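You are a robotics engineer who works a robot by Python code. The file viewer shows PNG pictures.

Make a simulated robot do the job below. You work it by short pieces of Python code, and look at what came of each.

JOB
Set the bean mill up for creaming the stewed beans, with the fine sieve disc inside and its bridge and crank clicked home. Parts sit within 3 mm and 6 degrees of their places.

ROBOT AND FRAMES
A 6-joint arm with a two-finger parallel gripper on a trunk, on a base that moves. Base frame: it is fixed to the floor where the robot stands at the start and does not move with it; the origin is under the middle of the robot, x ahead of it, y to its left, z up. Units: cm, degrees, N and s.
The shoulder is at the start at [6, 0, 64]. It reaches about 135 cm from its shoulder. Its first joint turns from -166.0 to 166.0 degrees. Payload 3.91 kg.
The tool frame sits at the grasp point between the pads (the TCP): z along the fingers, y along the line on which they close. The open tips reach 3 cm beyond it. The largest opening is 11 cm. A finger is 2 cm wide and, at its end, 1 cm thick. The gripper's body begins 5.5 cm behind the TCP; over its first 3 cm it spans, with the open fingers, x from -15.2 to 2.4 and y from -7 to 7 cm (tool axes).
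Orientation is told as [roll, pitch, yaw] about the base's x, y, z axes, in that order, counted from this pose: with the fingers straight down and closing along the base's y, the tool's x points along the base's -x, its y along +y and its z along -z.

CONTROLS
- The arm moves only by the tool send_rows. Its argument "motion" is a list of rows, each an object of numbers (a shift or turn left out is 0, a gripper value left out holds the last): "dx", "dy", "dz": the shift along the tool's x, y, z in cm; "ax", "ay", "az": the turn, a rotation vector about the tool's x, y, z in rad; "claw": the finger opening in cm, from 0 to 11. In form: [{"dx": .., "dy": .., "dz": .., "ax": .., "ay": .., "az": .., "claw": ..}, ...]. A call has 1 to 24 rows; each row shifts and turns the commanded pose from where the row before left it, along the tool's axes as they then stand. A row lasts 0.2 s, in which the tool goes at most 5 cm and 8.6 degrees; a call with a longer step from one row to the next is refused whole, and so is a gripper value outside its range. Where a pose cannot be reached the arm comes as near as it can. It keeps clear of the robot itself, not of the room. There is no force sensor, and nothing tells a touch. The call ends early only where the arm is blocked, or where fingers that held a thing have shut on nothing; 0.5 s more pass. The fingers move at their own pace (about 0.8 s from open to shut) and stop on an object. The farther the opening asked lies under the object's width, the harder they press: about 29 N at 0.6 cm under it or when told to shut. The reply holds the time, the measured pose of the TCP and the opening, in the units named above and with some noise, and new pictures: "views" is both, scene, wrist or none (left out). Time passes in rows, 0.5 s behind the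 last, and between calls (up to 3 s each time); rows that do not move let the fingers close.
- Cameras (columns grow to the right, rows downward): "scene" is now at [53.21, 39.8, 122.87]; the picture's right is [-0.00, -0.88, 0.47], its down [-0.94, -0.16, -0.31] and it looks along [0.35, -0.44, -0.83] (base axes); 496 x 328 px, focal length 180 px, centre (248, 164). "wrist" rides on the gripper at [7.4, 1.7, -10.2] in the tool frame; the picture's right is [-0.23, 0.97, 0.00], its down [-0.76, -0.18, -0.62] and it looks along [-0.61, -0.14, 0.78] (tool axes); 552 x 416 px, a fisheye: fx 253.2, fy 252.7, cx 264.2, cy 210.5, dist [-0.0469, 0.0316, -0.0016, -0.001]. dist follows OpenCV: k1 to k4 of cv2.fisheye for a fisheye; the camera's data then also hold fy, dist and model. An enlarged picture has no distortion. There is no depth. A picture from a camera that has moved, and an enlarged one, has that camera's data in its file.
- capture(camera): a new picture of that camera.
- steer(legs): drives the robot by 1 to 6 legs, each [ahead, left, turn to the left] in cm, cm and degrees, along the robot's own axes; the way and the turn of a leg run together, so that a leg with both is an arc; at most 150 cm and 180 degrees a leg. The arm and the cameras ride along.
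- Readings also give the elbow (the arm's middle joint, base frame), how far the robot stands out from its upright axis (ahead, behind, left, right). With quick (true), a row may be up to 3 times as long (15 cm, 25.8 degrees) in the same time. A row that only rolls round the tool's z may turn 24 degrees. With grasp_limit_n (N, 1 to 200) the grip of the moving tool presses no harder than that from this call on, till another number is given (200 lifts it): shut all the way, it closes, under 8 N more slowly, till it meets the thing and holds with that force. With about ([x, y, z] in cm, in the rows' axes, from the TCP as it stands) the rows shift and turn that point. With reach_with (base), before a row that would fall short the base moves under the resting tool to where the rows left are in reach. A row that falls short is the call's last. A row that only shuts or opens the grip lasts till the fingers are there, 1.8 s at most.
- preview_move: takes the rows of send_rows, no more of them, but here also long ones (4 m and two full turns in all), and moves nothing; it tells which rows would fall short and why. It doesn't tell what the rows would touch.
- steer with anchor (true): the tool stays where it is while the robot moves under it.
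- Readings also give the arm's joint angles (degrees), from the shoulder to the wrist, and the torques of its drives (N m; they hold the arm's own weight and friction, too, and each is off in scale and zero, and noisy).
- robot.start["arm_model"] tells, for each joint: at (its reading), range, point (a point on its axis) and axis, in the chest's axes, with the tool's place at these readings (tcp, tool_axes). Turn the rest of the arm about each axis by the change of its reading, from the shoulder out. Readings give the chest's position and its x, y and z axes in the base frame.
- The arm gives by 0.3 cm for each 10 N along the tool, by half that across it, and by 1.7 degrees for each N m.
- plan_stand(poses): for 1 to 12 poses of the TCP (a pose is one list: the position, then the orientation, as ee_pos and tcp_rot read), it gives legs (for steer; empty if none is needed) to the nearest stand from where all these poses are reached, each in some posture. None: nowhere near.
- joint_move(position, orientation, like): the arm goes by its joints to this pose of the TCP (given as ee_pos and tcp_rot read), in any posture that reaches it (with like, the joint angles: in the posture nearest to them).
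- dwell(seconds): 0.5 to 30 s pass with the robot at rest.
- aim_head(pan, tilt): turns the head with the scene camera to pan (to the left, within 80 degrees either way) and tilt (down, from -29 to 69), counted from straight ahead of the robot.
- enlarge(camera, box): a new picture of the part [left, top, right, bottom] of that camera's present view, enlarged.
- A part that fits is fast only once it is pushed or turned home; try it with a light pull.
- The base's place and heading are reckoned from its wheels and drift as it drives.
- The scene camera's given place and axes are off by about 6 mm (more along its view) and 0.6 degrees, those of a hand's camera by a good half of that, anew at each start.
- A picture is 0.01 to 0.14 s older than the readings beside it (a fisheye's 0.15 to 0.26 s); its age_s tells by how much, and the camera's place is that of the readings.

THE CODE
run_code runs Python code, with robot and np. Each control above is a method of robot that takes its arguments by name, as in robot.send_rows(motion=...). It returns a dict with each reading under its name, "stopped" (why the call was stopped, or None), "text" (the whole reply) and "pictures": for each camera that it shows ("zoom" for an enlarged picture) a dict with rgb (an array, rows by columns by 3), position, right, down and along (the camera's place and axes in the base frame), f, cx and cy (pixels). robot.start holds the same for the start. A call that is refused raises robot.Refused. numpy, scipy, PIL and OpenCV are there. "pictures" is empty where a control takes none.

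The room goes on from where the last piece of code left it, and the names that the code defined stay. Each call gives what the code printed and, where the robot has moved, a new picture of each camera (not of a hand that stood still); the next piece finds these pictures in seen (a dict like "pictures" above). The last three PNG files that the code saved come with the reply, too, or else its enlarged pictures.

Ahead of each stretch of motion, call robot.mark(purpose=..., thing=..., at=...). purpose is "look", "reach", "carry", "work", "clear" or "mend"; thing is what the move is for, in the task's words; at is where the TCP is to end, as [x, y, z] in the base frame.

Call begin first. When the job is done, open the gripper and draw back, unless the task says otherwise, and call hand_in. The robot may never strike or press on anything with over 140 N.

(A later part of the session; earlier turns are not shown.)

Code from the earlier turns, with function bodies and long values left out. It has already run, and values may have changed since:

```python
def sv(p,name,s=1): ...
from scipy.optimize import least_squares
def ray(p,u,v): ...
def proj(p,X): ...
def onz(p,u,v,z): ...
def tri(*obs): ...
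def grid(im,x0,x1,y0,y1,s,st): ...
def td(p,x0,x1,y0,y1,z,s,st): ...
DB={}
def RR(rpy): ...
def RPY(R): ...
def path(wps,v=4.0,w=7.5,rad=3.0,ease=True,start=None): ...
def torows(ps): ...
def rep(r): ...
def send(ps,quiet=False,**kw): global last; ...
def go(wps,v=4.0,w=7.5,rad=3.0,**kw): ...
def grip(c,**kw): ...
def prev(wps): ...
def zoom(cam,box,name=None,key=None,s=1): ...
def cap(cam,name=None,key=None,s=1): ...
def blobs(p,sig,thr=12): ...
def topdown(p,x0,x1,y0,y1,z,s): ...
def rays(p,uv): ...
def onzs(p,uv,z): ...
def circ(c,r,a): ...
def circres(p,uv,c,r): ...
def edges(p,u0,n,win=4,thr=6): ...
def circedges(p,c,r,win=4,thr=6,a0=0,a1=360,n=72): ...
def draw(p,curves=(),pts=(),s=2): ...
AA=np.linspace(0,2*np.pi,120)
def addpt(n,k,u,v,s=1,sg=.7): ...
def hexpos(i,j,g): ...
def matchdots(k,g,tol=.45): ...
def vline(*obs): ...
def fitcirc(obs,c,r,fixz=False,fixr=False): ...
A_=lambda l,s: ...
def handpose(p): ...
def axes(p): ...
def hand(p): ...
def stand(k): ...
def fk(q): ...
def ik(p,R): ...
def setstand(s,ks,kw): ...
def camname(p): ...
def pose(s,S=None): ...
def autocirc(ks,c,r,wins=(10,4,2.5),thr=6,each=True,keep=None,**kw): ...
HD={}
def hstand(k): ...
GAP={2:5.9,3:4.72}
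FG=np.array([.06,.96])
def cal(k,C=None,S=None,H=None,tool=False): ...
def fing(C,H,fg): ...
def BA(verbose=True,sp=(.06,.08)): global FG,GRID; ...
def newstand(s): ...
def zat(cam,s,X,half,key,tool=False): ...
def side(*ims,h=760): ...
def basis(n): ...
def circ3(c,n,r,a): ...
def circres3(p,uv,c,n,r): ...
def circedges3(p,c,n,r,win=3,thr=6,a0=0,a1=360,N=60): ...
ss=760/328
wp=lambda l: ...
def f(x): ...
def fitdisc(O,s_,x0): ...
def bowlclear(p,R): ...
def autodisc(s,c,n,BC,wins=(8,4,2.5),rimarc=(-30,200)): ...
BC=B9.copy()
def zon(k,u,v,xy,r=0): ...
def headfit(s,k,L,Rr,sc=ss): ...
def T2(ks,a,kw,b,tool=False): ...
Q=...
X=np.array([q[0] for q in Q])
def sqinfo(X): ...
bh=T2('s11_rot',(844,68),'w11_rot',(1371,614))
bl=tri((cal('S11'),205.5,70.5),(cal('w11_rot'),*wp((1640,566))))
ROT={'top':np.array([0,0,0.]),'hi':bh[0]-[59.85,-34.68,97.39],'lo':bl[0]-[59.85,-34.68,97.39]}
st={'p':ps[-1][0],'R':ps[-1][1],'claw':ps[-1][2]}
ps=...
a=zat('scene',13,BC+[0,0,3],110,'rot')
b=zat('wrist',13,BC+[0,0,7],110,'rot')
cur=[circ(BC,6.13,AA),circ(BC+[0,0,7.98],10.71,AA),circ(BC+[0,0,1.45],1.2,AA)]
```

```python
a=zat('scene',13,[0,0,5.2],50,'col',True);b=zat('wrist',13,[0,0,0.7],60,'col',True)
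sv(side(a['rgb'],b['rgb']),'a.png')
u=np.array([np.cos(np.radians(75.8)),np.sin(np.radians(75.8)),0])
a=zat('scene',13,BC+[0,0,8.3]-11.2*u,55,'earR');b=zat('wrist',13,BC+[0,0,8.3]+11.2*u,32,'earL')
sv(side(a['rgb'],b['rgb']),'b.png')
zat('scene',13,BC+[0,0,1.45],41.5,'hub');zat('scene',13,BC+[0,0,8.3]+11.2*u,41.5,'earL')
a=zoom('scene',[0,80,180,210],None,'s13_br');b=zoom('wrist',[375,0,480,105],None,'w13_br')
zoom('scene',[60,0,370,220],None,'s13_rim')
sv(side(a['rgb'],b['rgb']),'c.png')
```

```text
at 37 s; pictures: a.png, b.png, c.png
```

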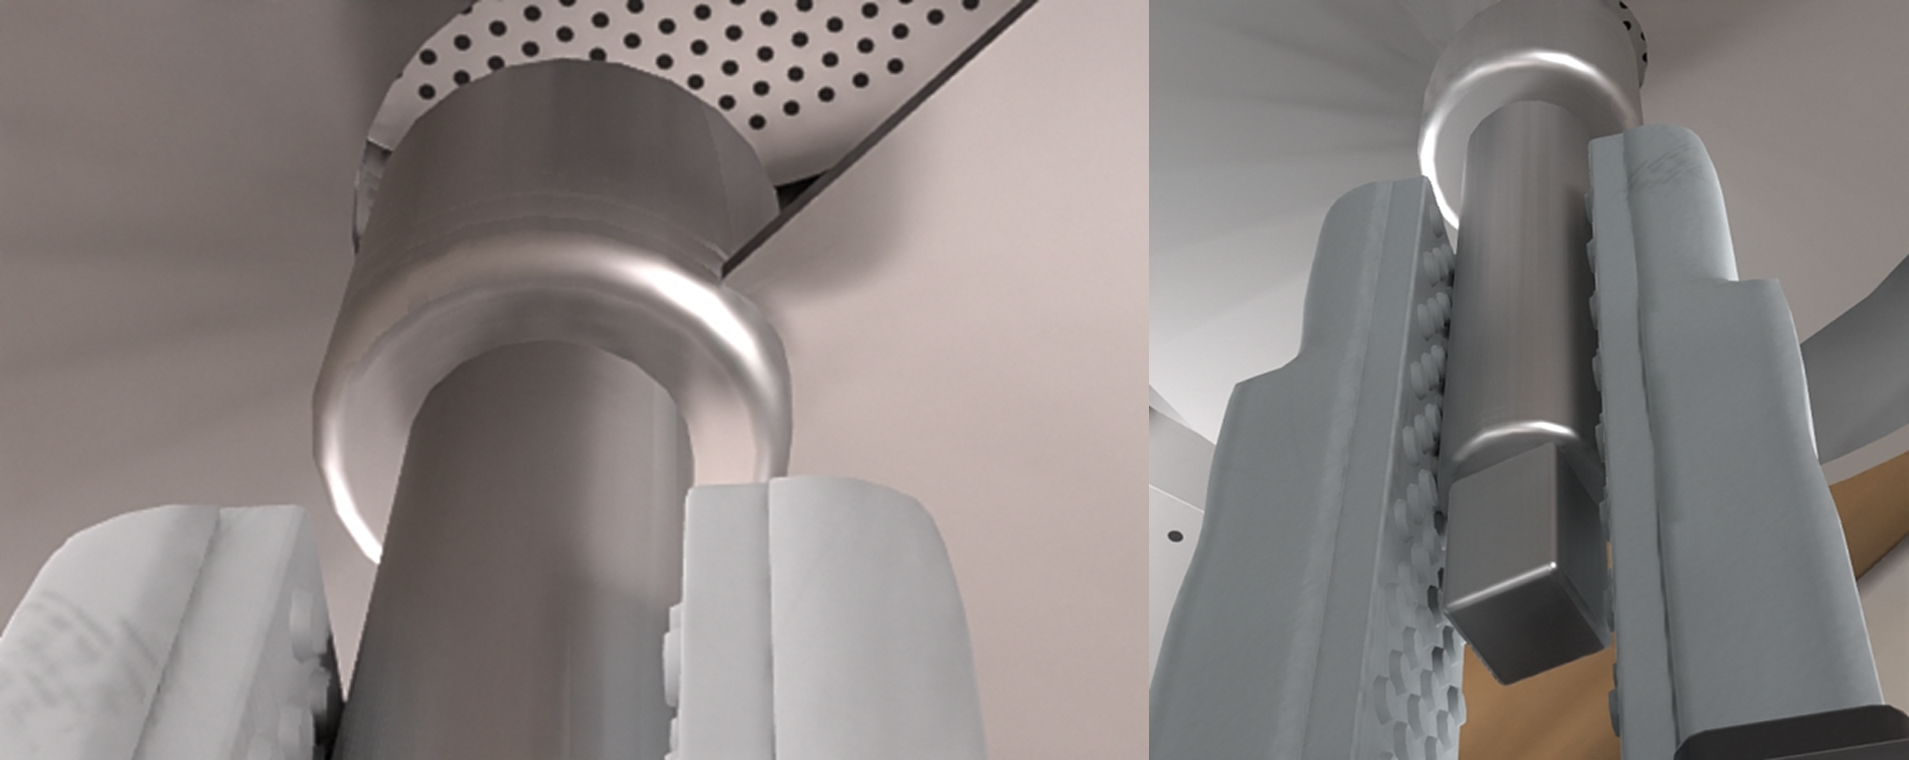

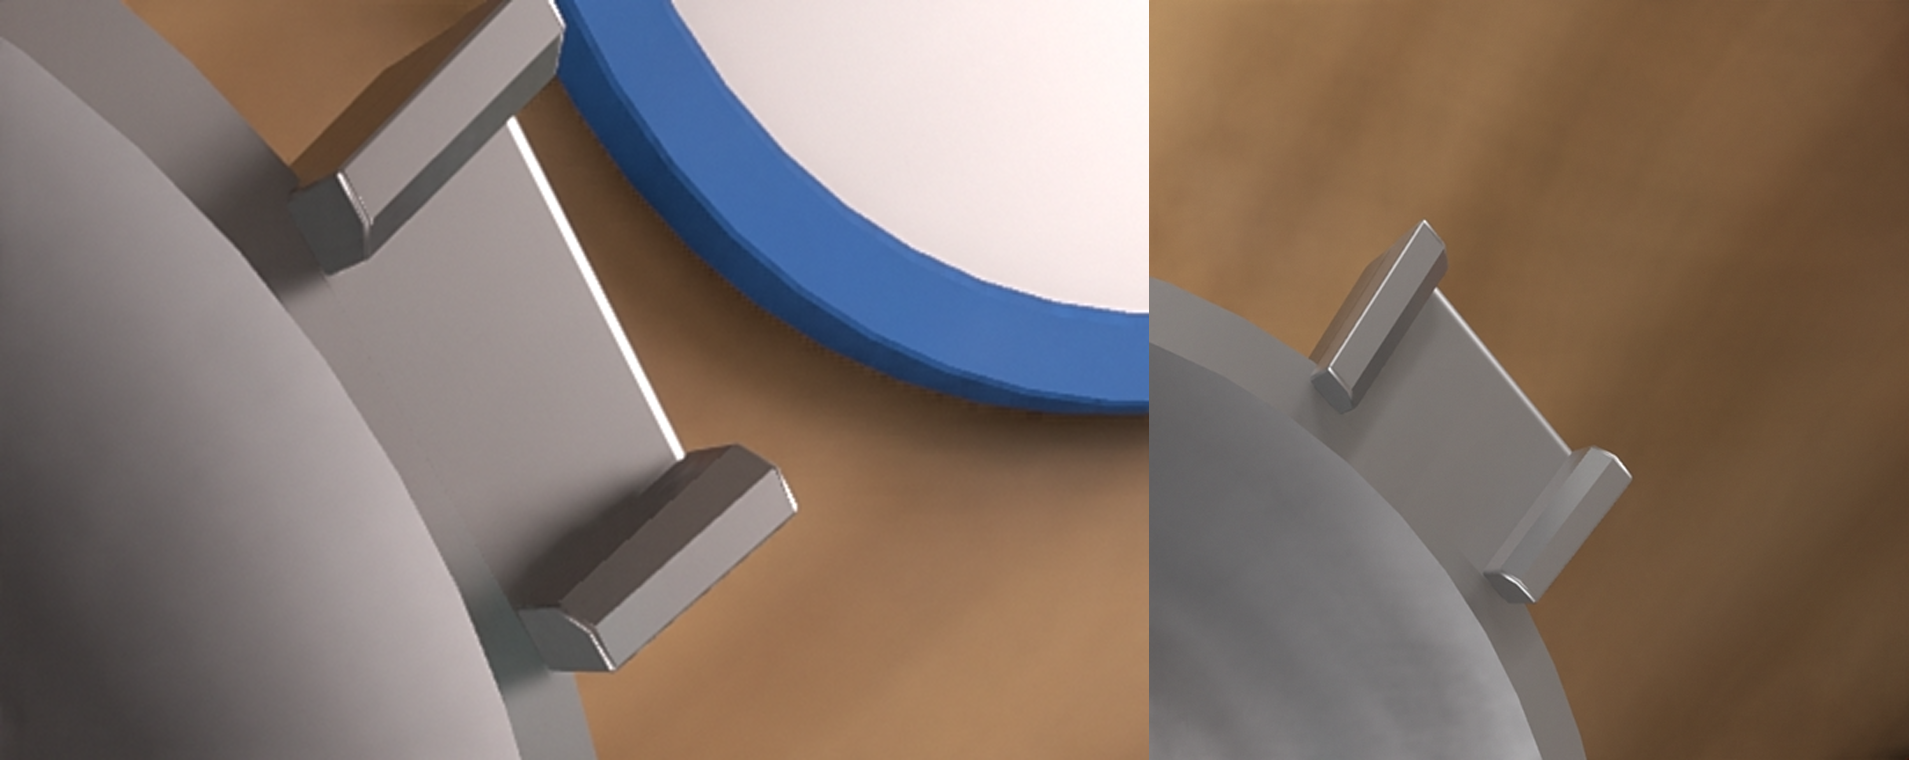

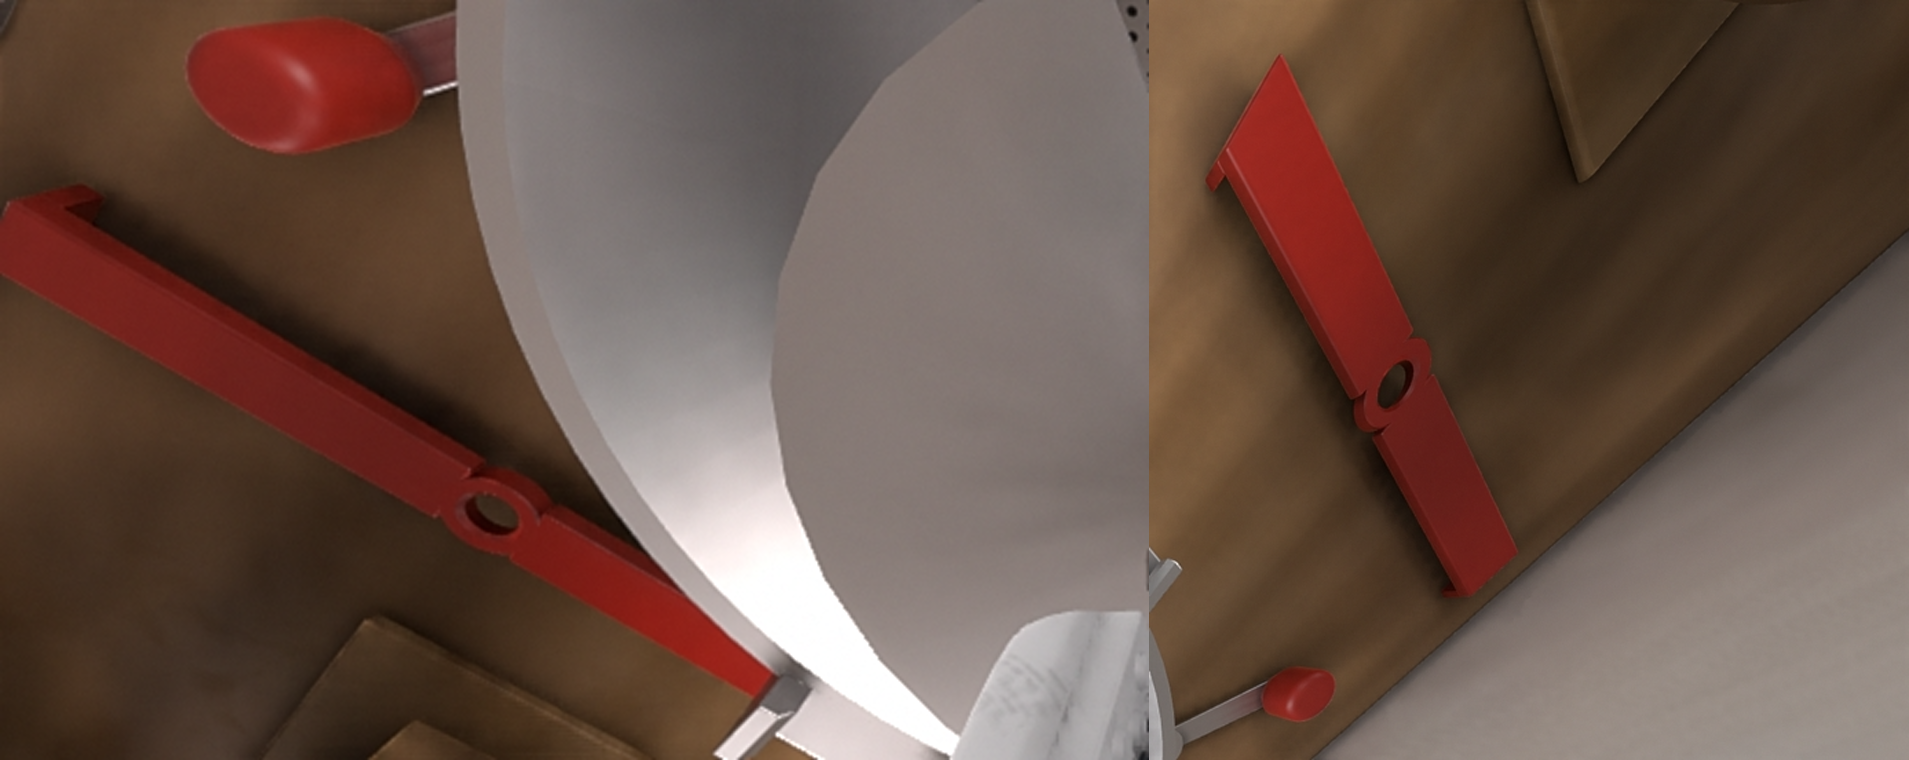

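```python
headfit(13,'s13_col',(308,505),(688,487))
# rotor axis in tool frame: params x0,y0 (at top), ztop, tilt x,y, yaw, zcollar bottom
def rotfit(Ob,pts):
    def f(x):
        n=np.array([x[3],x[4],1]);n/=np.linalg.norm(n);T=x[:3];R=[]
        for (w,k),uv in Ob.items():
            d,r={'base':(6.93,.7),'bot':(x[6],1.17),'col':(7.07,1.16),'sh':(1.47,.69)}[w]
            R.append(circres3(cal(k,tool=True),uv,T+d*n,n,r)*(.3 if w in('col','sh') else 1))
        e1,e2,_=basis(n)
        for k,uv,rad,ang,d,wt in pts:
            a=np.radians(x[5]+ang);R.append((proj(cal(k,tool=True),T+d*n+rad*(np.cos(a)*e1+np.sin(a)*e2))[0]-uv)*wt)
        return np.concatenate(R)
    s=least_squares(f,[0,0,-2.24,0,0,-15,8.9],loss='soft_l1');print(np.round(s.x,3).tolist(),np.round(s.fun,1));return s.x
Ob={('base','s13_col'):A_([(410,415),(440,375),(500,344),(560,339),(620,352),(670,392),(692,450)],ss),
('bot','s13_col'):A_([(400,135),(455,87),(570,58),(680,88),(745,140),(777,195)],ss),
('base','w13_col'):wp([(1467,140),(1490,111),(1530,100),(1570,109)]),
('col','s13_col'):A_([(313,435),(792,390),(372,562)],ss),('col','w13_col'):wp([(1418,155),(1452,226)])}
e,R=pose(12)
for nm in('hi','lo'): v=R.T@ROT[nm];print(nm,np.hypot(*v[:2]),np.degrees(np.arctan2(v[1],v[0]))+14.85,v[2])
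pts=[('w13_col',wp((1553,566)),.59,45,0.02,.5),('w13_col',wp((1445,611)),.59,-45,.02,.5),('w13_col',wp((1504,686)),.59,-135,.02,.5),('w13_col',wp((1606,643)),.59,135,.02,.5),
('s13_rot',A_((945,318),ss),5.6,-118.1,7.16,.5),('s13_rot',A_((386,117),ss),5.6,180.2,9.94,.5)]
xr=rotfit(Ob,pts)
n=np.array([xr[3],xr[4],1]);n/=np.linalg.norm(n);PIN=xr[:3]+(xr[6]+1.2)*n;print('pin in tool',PIN,'collar bottom',xr[:3]+xr[6]*n)
def bowlfit(s,ks,B,hubk=None,wins=(7,3,2),keep=None):
    for w in wins:
        obs={}
        for k in ks:
            uv=circedges(cal(k),B+[0,0,7.98],10.71,w if k[0] in 'sw' else min(w,3),6,n=120)
            obs[k]=uv[keep(k,uv)] if keep else uv
        x,e=fitcirc(obs,B+[0,0,7.98],10.71,fixr=True);B=x[:3]-[0,0,7.98]
    print('bowl',B,e,{k:len(v) for k,v in obs.items()});return B,obs
B13,obs=bowlfit(13,['s13_rim','w13_rot'],BC+[.15,-.05,-.1])
h=autocirc(['s13_hub'],B13+[0,0,1.45],1.2,wins=(6,3,2))
e,R=pose(13);print('hub in tool',R.T@(h['c']-e),'pin world',e+R@PIN)
sv(side(draw(cal('s13_rim'),[circ(B13+[0,0,7.98],10.71,AA),circ(h['c'],1.2,AA)],obs['s13_rim']),draw(cal('w13_rot'),[circ(B13+[0,0,7.98],10.71,AA),circ(B13,6.13,AA)],obs['w13_rot'])),'a.png')
```

```text
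head [-0.21  0.12  0.76] gap/2 0.68 [-0.01 -0.09  0.    0.09]
hi 5.595290169014478 -118.18370864657791 7.155896306985636
lo 5.614816066304278 180.1440017004537 9.930292383079134
[0.061, 0.022, -2.229, -0.007, -0.002, -14.791, 9.173] [ 1.5  0.3 -0.6 -0.7  0.6  0.4 -0.1  2.5  1.1 -0.4 -1.3  0.   1.8  1.8  1.3 -0.5  0.3  0.5  1.9  1.2  1.   1.  -0.1  0.1 -0.4 -0.8 -0.4 -0.5  0.9
  1.  -0.2  0.4 -0.5  0.1]
pin in tool [-0.01 -0.    8.14] collar bottom [-0.   -0.    6.94]
bowl [66.65 28.12 95.1 ] 0.6031015444931171 {'s13_rim': 52, 'w13_rot': 93}
s13_hub [66.74 28.22 96.55  1.18] 0.68 48
all [66.75 28.22 96.55  1.18] 0.5873453662217145
hub in tool [-0.1   0.26 17.55] pin world [ 66.5   28.14 105.96]
at 37 s; pictures: a.png
```

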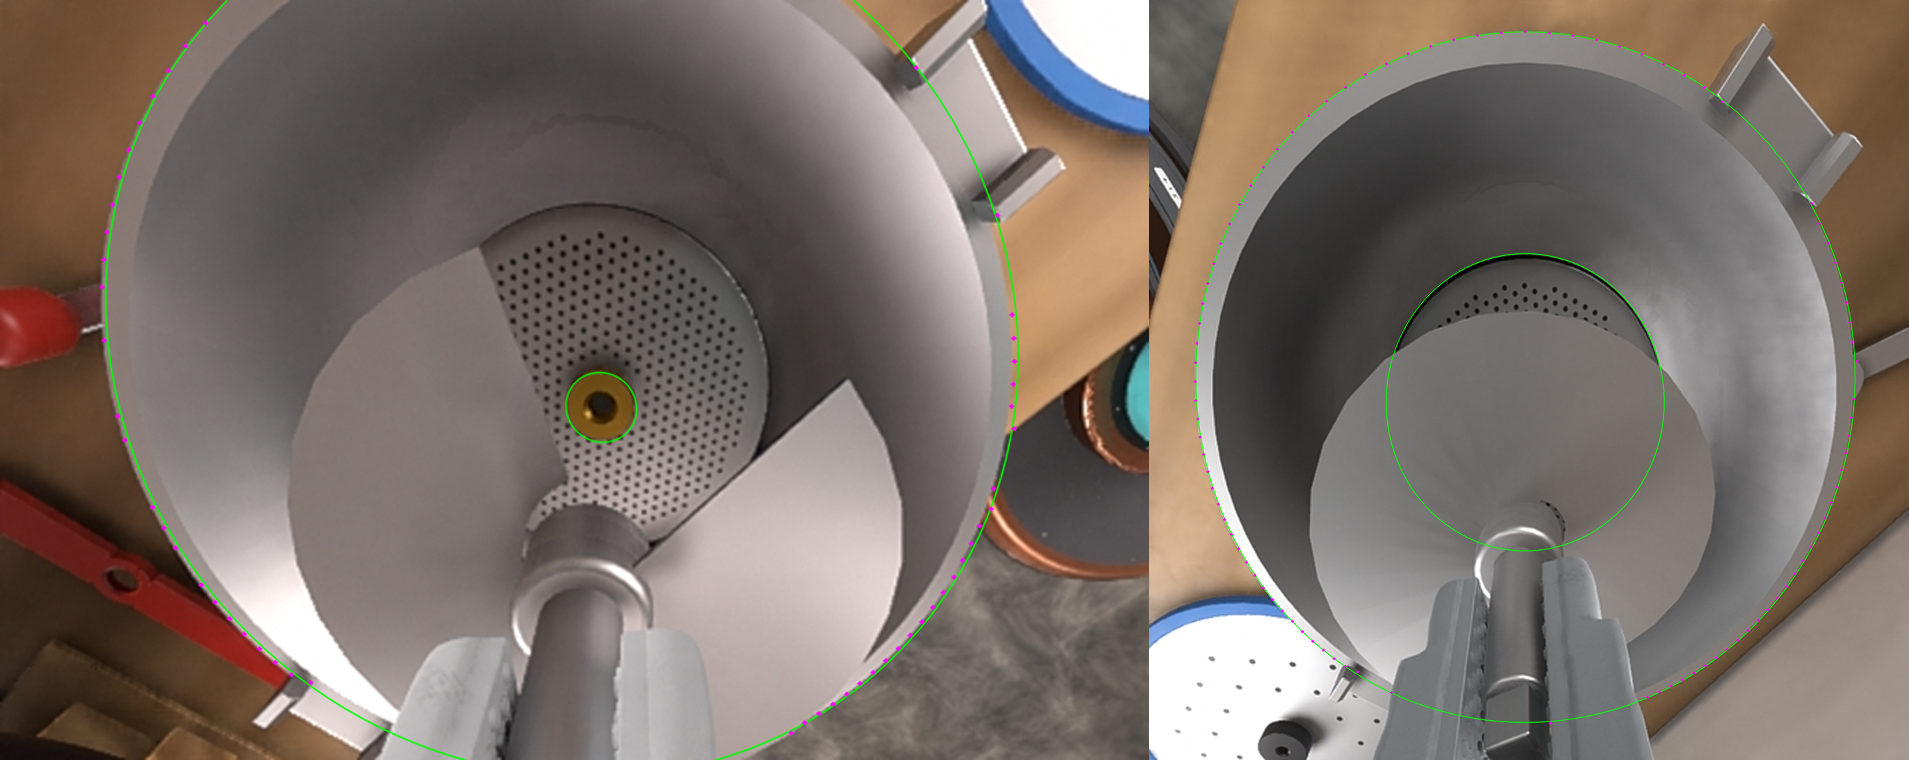

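```python
go([([66.8,28.28,105.5],[0,0,-56])],v=3)
newstand(14)
zoom('scene',[20,0,420,265],None,'s14_rim');zoom('wrist',[90,0,440,260],None,'w14_rim')
a=zat('scene',14,[0,0,6.3],55,'col',True);b=zat('wrist',14,[0,0,8.5],95,'rot',True);zat('scene',14,[0,0,9],115,'rot',True)
B14,obs=bowlfit(14,['W14','w14_rim'],B13,wins=(4,3,2))
e,R=pose(14);print('bowl hub in tool',R.T@(B14+[0,0,1.5]-e))
cur=[circ(B14+[0,0,1.45],1.2,AA),circ(B14+[0,0,1.5],.59,AA),circ(B14+[0,0,.28],6.04,AA),circ(B14+[0,0,7.98],10.71,AA)]
sv(side(draw(cal('s14_col'),cur),draw(cal('w14_rot'),cur)),'a.png')
sv(side(a['rgb'],draw(cal('w14_rim'),cur,obs['w14_rim'])),'b.png')
```

```text
t 38.7 ee [66.81, 28.19, 105.49] rot [-0.1, 0.0, -56.1] gap 1.36 | cmd [ 66.8   28.28 105.5 ] [  0.   0. -56.] | stopped None
   q [-25.0, 7.0, 0.0, 83.5, 0.0, 89.4, 81.2] tau [-1.05, -35.43, -3.12, -23.11, 0.01, 0.0, -0.45]
stand 14 [ 66.8   28.19 105.51] [ -0.03   0.06 -56.21] off cmd [ 0.   -0.09  0.01]
bowl [66.71 28.17 94.93] 0.16197165658595042 {'W14': 59, 'w14_rim': 76}
bowl hub in tool [ 0.03 -0.08  9.08]
at 39 s; pictures: scene, wrist, a.png, b.png
```

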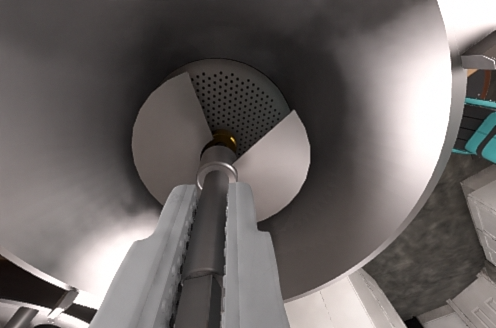

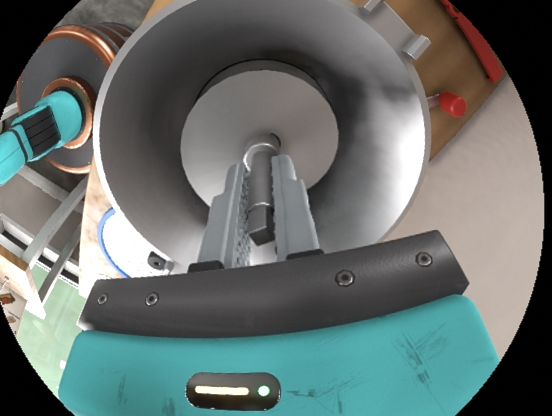

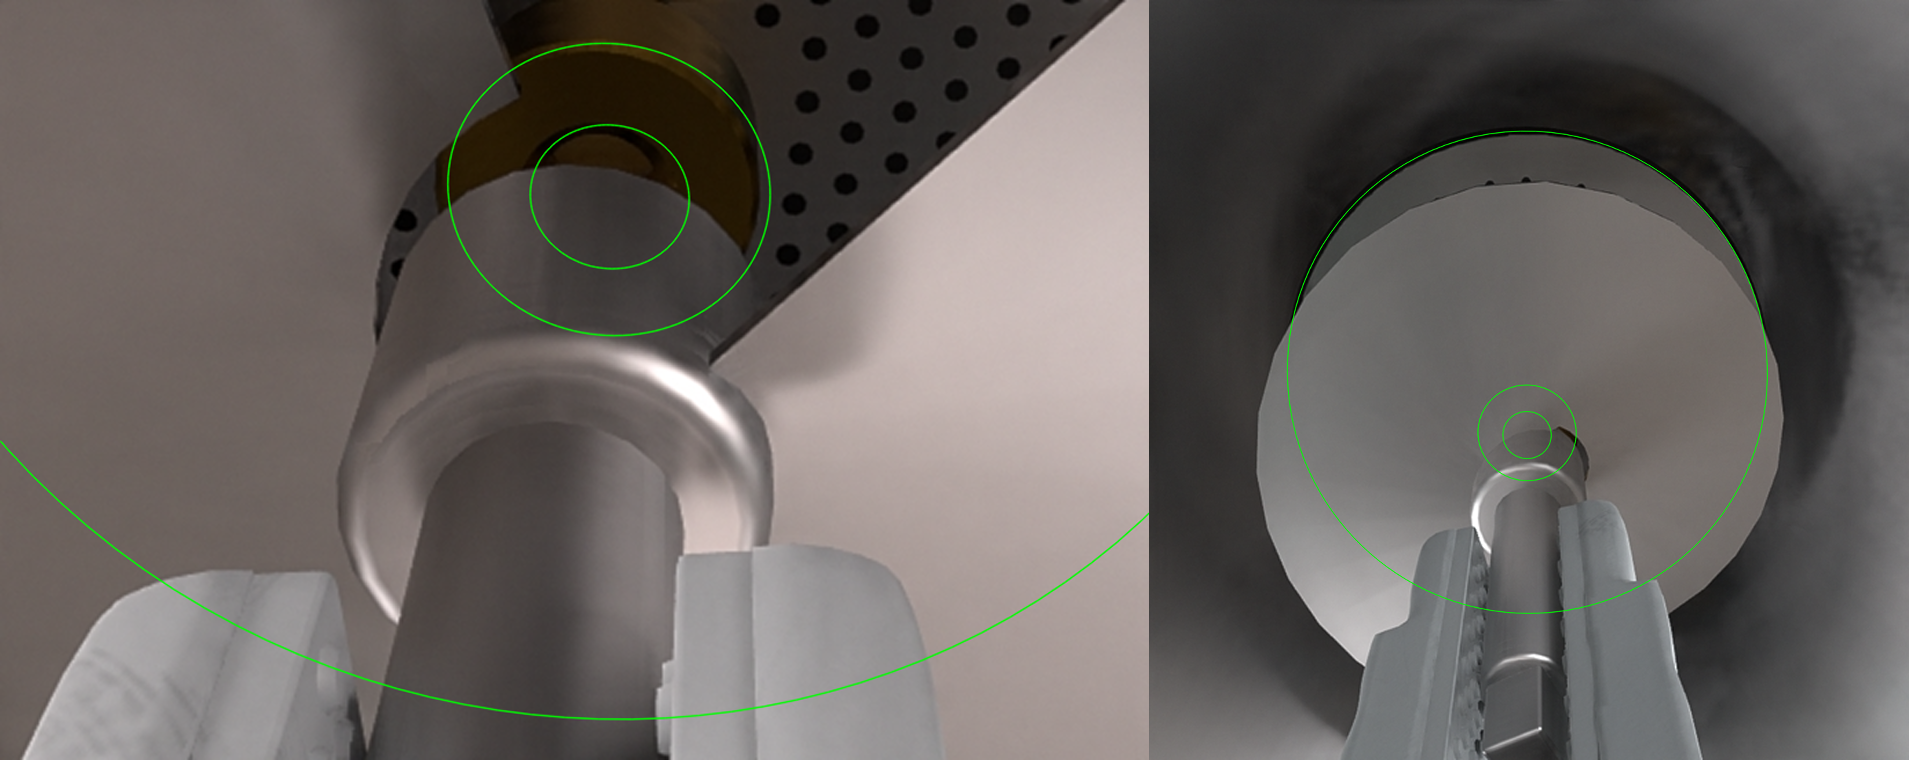

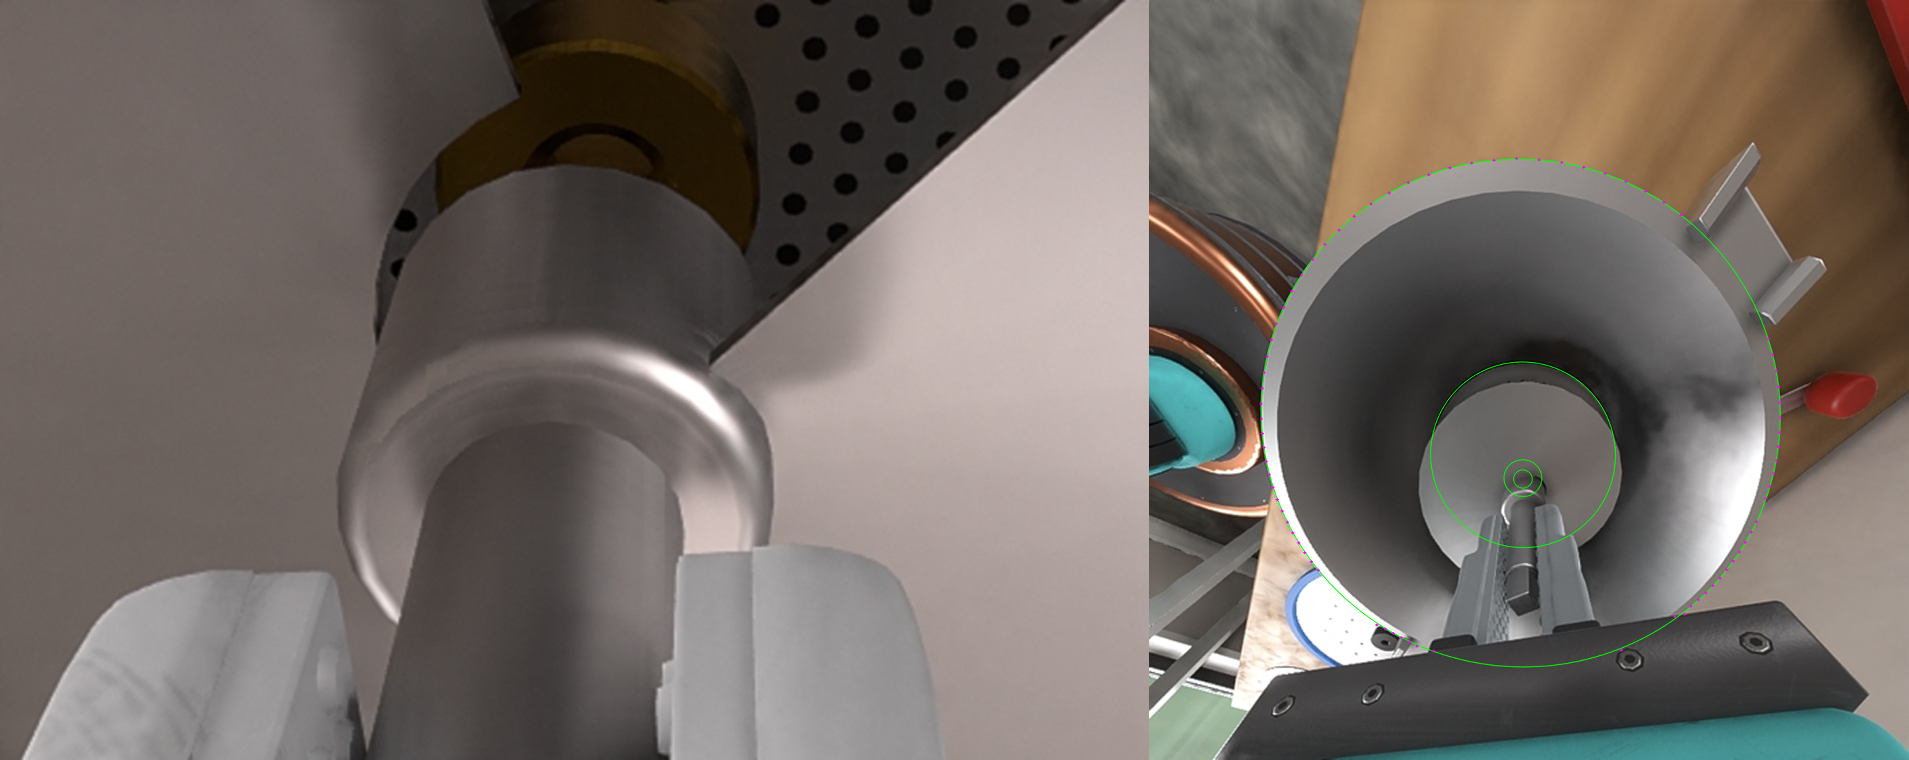

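```python
robot.mark(purpose='carry',thing='rotor of the bean mill',at=[66.77,28.27,103.3])
go([([66.77,28.27,103.25],[0,0,-56])],v=.9)
newstand(15)
zoom('wrist',[70,0,460,270],None,'w15_rim')
a=zat('scene',15,[0,0,6.3],55,'col',True);b=zat('wrist',15,[0,0,4.5],110,'rot',True)
B15,obs=bowlfit(15,['W15','w15_rim'],B14,wins=(4,3,2))
e,R=pose(15);print('bowl hub in tool',R.T@(B15+[0,0,1.5]-e))
sv(side(a['rgb'],b['rgb']),'a.png')
```

```text
t 40.0 ee [66.79, 28.13, 103.56] rot [0.0, 0.0, -56.3] gap 1.36 | cmd [ 66.77  28.27 103.25] [  0.   0. -56.] | stopped None
   q [-24.9, 6.8, 0.0, 85.9, 0.0, 87.0, 81.2] tau [-0.48, -31.42, -2.2, -21.02, 0.42, 0.47, -0.51]
stand 15 [ 66.76  28.22 103.42] [  0.13   0.06 -56.26] off cmd [-0.01 -0.05  0.17]
bowl [66.7  28.26 94.94] 0.15018896035579815 {'W15': 50, 'w15_rim': 67}
bowl hub in tool [ 0.05 -0.04  6.98]
at 40 s; pictures: scene, wrist, a.png
```

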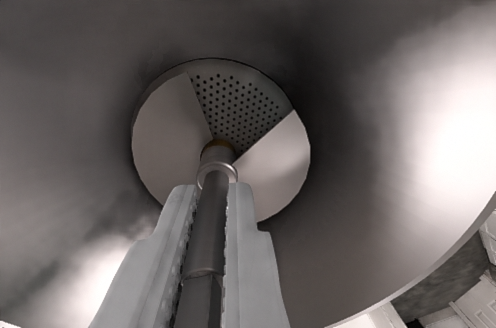

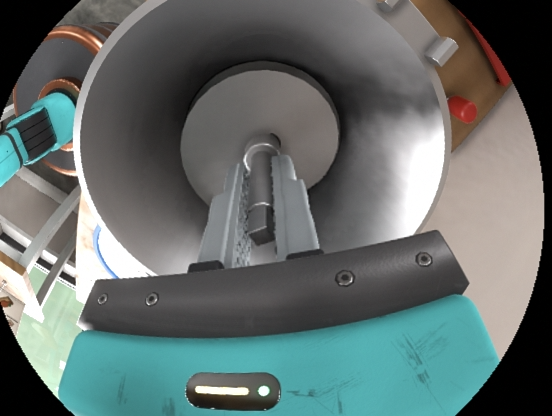

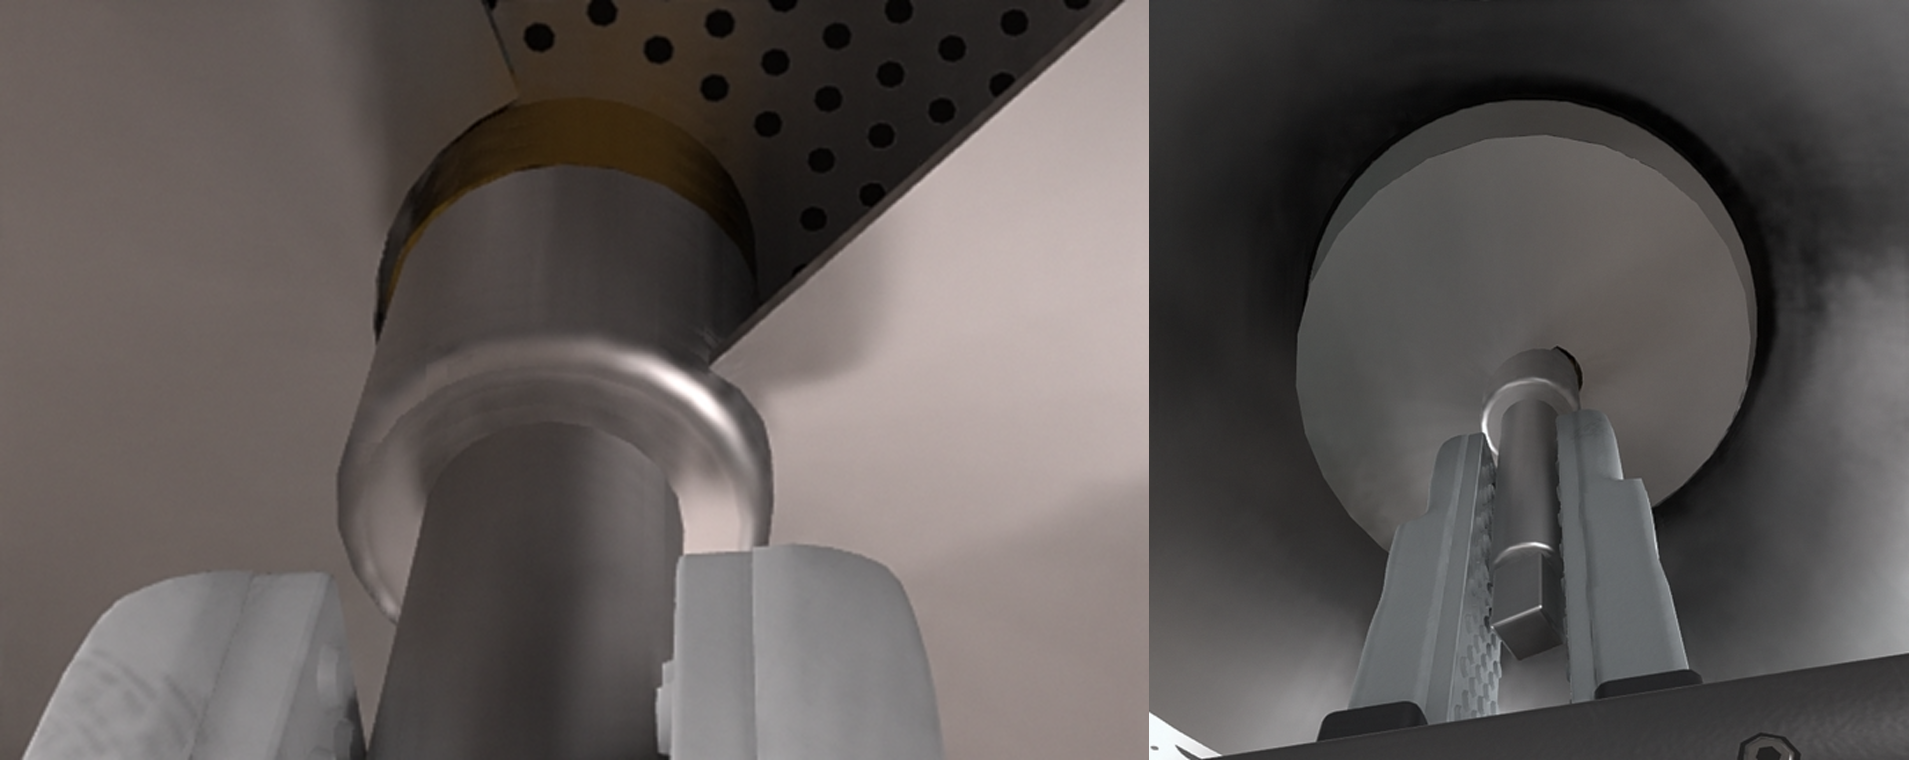

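```python
BC=np.r_[B15[:2],95.05]
sv(side(DB['s0_br1']['rgb'],DB['s0_br2']['rgb'],h=656),'a.png')
print('hole',T2('s13_br',(486,515),'w13_br',(1396,384)))
print('far right corner',T2('s13_br',(7,203),'w13_br',(1468,598)))
for z in (87.6,87.8):
    X=onzs(cal('w13_br'),wp([(1227,149),(1281,55),(1518,552),(1468,598)]),z);print(X);sqinfo(X)
zr=BC[2]+7.98
eR=onzs(cal('s13_earR'),A_([(329,275),(520,607),(513,118),(686,456)],ss),zr);eL=onzs(cal('w13_earL'),wp([(1435,288),(1572,453),(1485,575),(1343,413)]),zr)
v=np.array([u[1],-u[0],0])
for X in(eR,eL): print(np.c_[(X-BC)@u,(X-BC)@v])
tR=onzs(cal('s13_earR'),A_([(340,175),(370,222),(613,669),(797,510),(778,468),(597,630)],ss),zr+.9);tL=onzs(cal('w13_earL'),wp([(1424,221),(1631,477),(1329,370),(1533,601)]),zr+.9)
for X in(tR,tL): print(np.c_[(X-BC)@u,(X-BC)@v])
```

```text
hole (array([82.36, 51.61, 87.91]), array([0.13, 0.13]))
far right corner (array([93.53, 47.24, 88.52]), array([0.13, 0.13]))
[[70.11 53.53 87.6 ]
 [70.66 55.76 87.6 ]
 [94.7  49.92 87.6 ]
 [94.13 47.53 87.6 ]]
centre [82.4  51.68 87.6 ] sides [24.76  2.3  24.74  2.46] ang [75.98 76.25 76.33 76.69] mean 76.31
[[70.08 53.43 87.8 ]
 [70.62 55.65 87.8 ]
 [94.53 49.84 87.8 ]
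 [93.97 47.46 87.8 ]]
centre [82.3  51.59 87.8 ] sides [24.62  2.29 24.6   2.44] ang [75.98 76.25 76.33 76.69] mean 76.31
[[-10.45   1.3 ]
 [-10.47  -1.25]
 [-11.78   1.19]
 [-11.8   -1.24]]
[[11.61 -1.23]
 [11.62  1.19]
 [10.27  1.25]
 [10.29 -1.32]]
[[-10.44   1.79]
 [-10.45   1.48]
 [-10.44  -1.73]
 [-11.81  -1.74]
 [-11.82  -1.43]
 [-10.47  -1.45]]
[[11.63 -1.85]
 [11.64  1.69]
 [10.25 -1.84]
 [10.26  1.68]]
at 40 s; pictures: a.png
```

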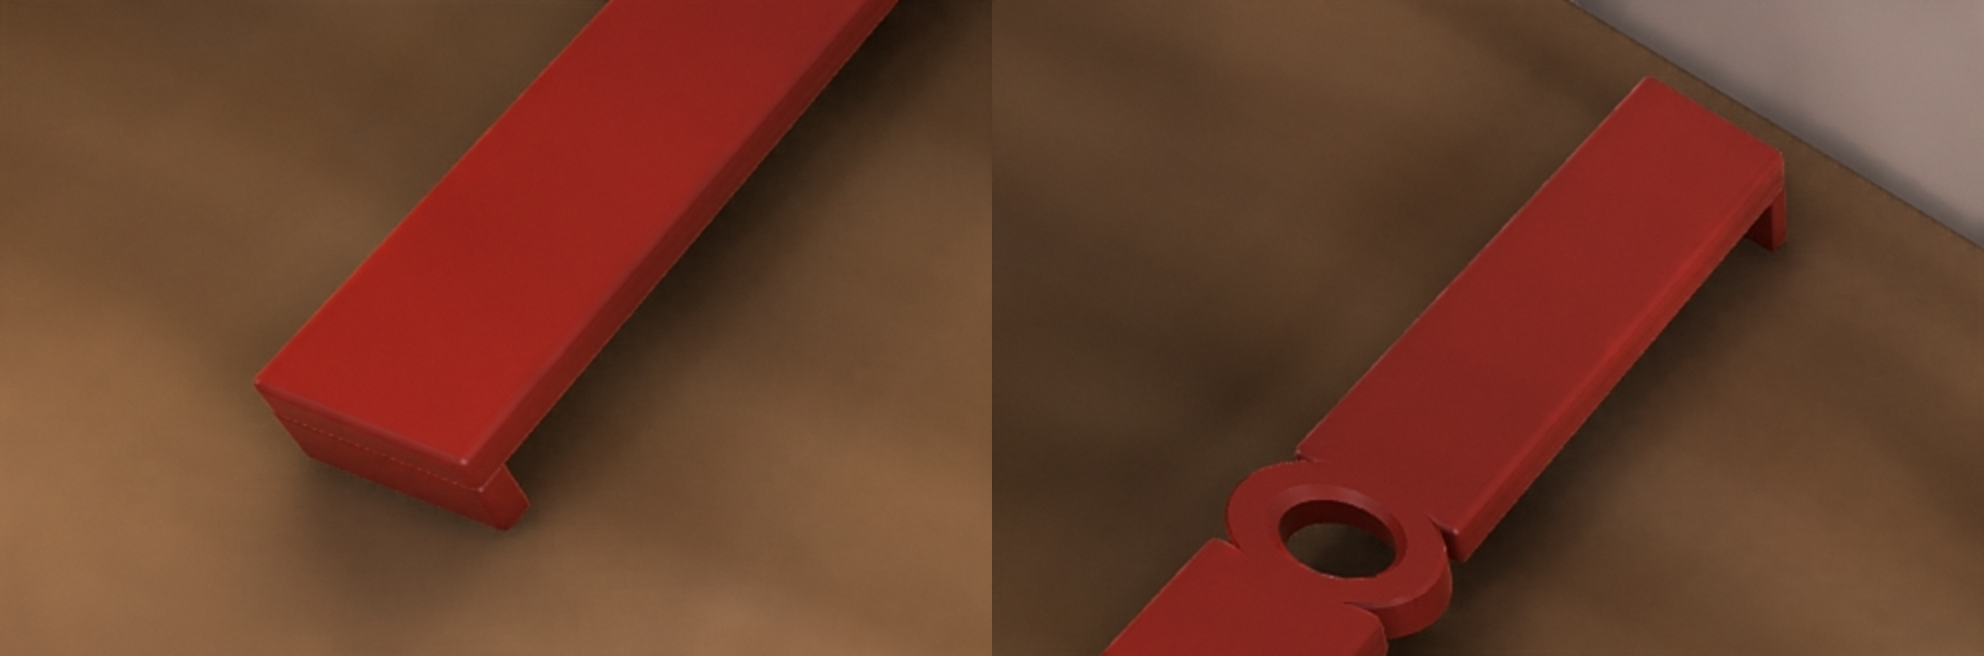

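```python
P=[tri((cal(k),a[0]/2,a[1]/2),(cal('w13_br'),*wp(b))) for k,a,b in [('s0_br1',(465,463),(1227,149)),('s0_br1',(255,383),(1281,55)),('s0_br2',(1648-992,75),(1518,552)),('s0_br2',(1783-992,153),(1468,598))]]
for p_ in P: print(p_)
BR,bra=sqinfo(np.array([p_[0] for p_ in P]))
sv(side(DB['S13']['rgb'][170:328,0:200],DB['W1']['rgb'][130:270,470:552],DB['S0']['rgb'][0:110,0:90],h=700),'a.png')
def box(p,R,x0,x1,y0,y1,z): return p+np.array([[x0,y0,z],[x1,y0,z],[x1,y1,z],[x0,y1,z],[x0,y0,z]])@R.T
def handwire(p,R): return [box(p,R,-2,2,-5.9,5.9,-5.4),box(p,R,-2.4,2.4,-5.5,5.5,-10.3),box(p,R,5,10.1,-1,4.4,-9),box(p,R,-7,-2.4,-4.4,2.9,-3),box(p,R,-11.1,-2.4,-3.6,3.6,-12)]
gb=np.r_[BR[:2]-2.2*v[:2],89.5];cur=handwire(gb,RR([0,0,bra-90]))
sv(side(draw(cal('S13'),cur),draw(cal('w1_bowl'),cur)),'b.png')
```

```text
(array([70.1 , 53.49, 87.85]), array([0.08, 0.08]))
(array([70.66, 55.76, 87.76]), array([0.08, 0.08]))
(array([94.44, 49.85, 87.98]), array([0.09, 0.09]))
(array([94.  , 47.57, 87.88]), array([0.14, 0.14]))
centre [82.3  51.67 87.87] sides [24.62  2.35 24.51  2.32] ang [76.1  76.15 76.04 79.02] mean 76.82
at 40 s; pictures: a.png, b.png
```

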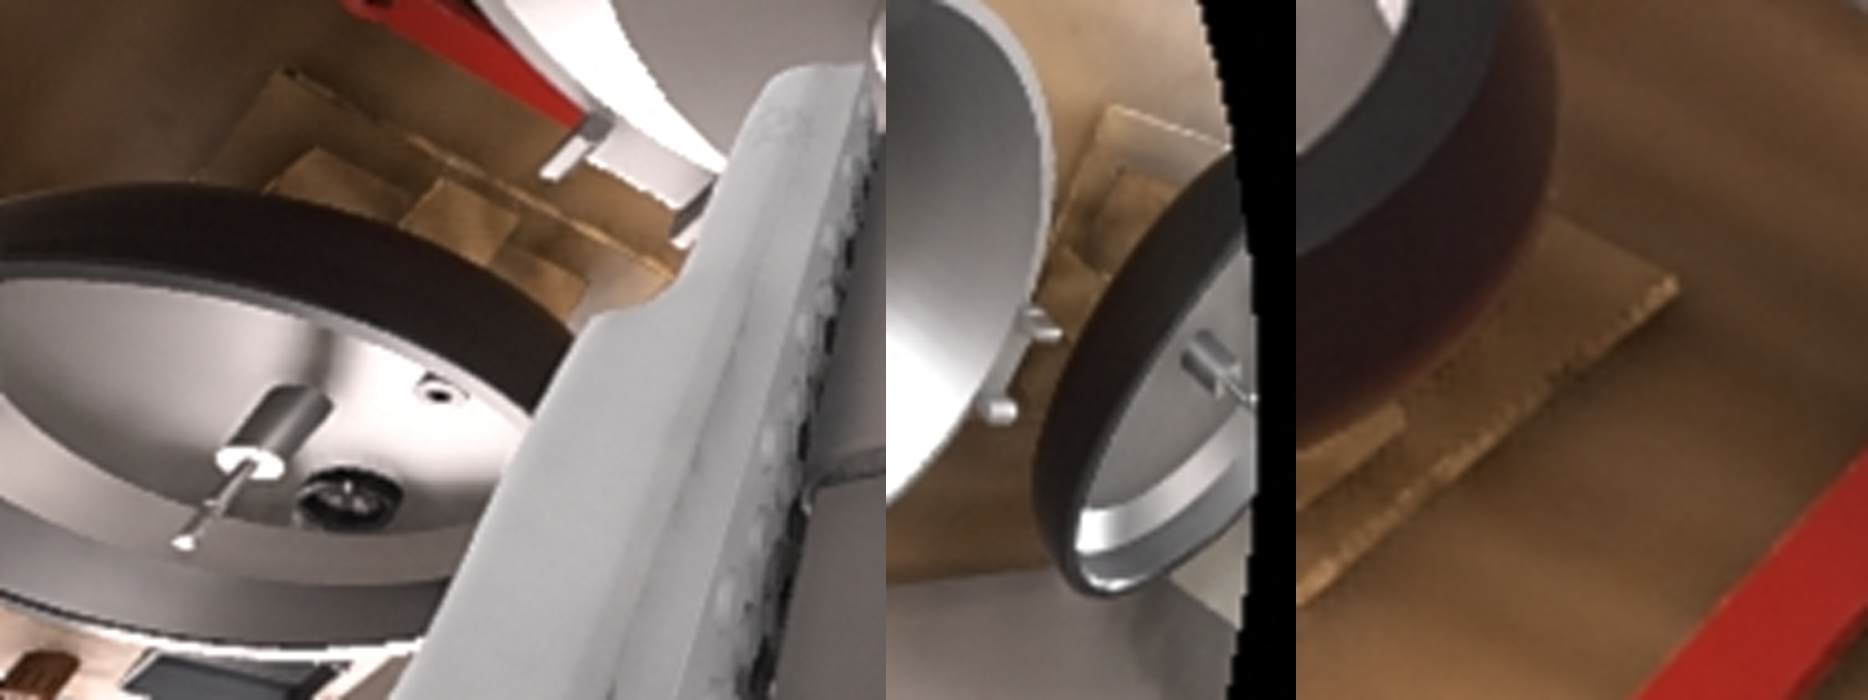

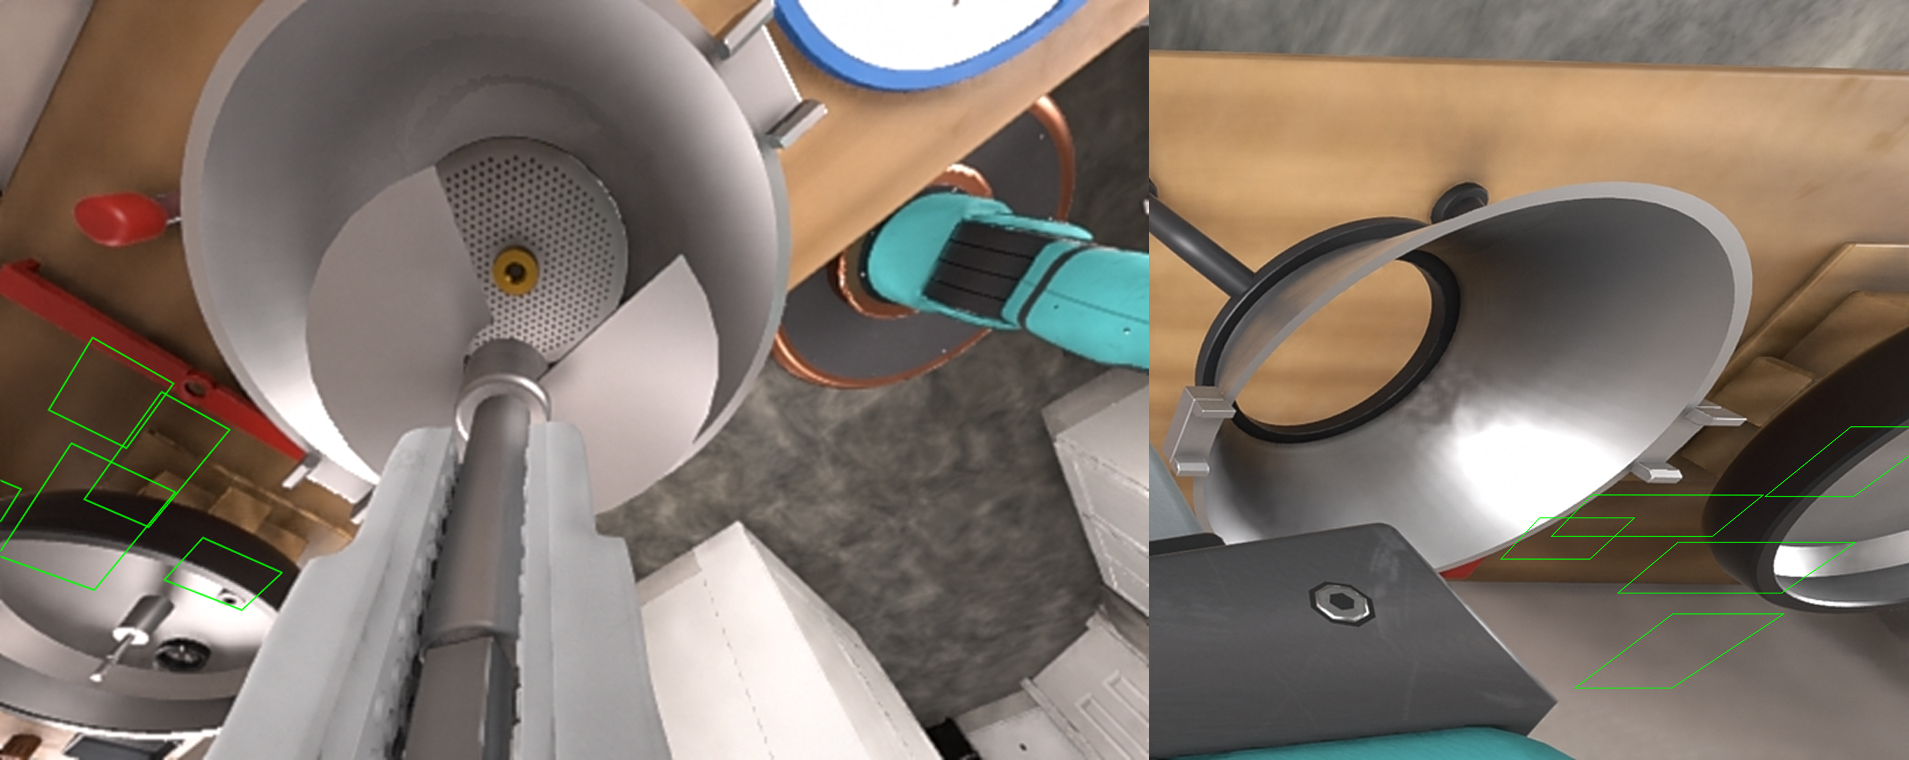

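```python
lo,e1=fitcirc({'S13':A_([(0,503),(90,489),(180,512),(260,560),(297,600)],ss),'w1_bowl':A_([(803,760),(850,675),(950,580),(1100,478)],2),'S0':A_([(125,55),(100,135),(50,180),(0,212)],3)},[80,73,97],15);print(lo,e1)
hi,e2=fitcirc({'S13':A_([(0,540),(100,547),(200,582),(275,628)],ss),'w1_bowl':A_([(908,825),(945,760),(1020,686),(1100,622),(1020,880)],2),'S0':A_([(55,10),(30,50),(0,75)],3)},[80,73,100],13);print(hi,e2)
bra=76.1
def outline(W): return np.concatenate([np.linspace(w[i],w[i+1],12) for w in W for i in range(4)])
for off in(-2.2,0,2.2):
    gb=np.r_[BR[:2]+off*v[:2],89.5];W=handwire(gb,RR([0,0,bra-90]))
    print(off,gb,[round(float((np.linalg.norm(outline([w])[:,:2]-lo[:2],axis=1)-lo[3]).min()),1) for w in W],'wall',83.4-(outline(W)@v).max(),'axis to lid',np.linalg.norm(gb[:2]-lo[:2])-lo[3])
sv(side(draw(cal('S13'),[circ(lo[:3],lo[3],AA),circ(hi[:3],hi[3],AA)]),draw(cal('W1'),[circ(lo[:3],lo[3],AA),circ(hi[:3],hi[3],AA)]),h=660),'b.png')
sv(draw(cal('W0'),[circ(lo[:3],lo[3],AA),circ(hi[:3],hi[3],AA)]),'a.png')
```

```text
[78.92 71.47 92.56 13.13] 0.924010580018422
[78.69 72.04 96.91 13.39] 0.2907836987764514
-2.2 [80.17 52.21 89.5 ] [-0.1, 0.2, 0.9, 4.4, 3.8] wall 7.371132549825148 axis to lid 6.17786108038217
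0 [82.3  51.67 89.5 ] [0.8, 1.0, 0.9, 5.6, 5.0] wall 5.171132549825174 axis to lid 6.963935480183855
2.2 [84.43 51.13 89.5 ] [1.9, 2.0, 0.9, 6.9, 6.4] wall 2.971132549825157 axis to lid 7.951259721326368
at 40 s; pictures: b.png, a.png
```

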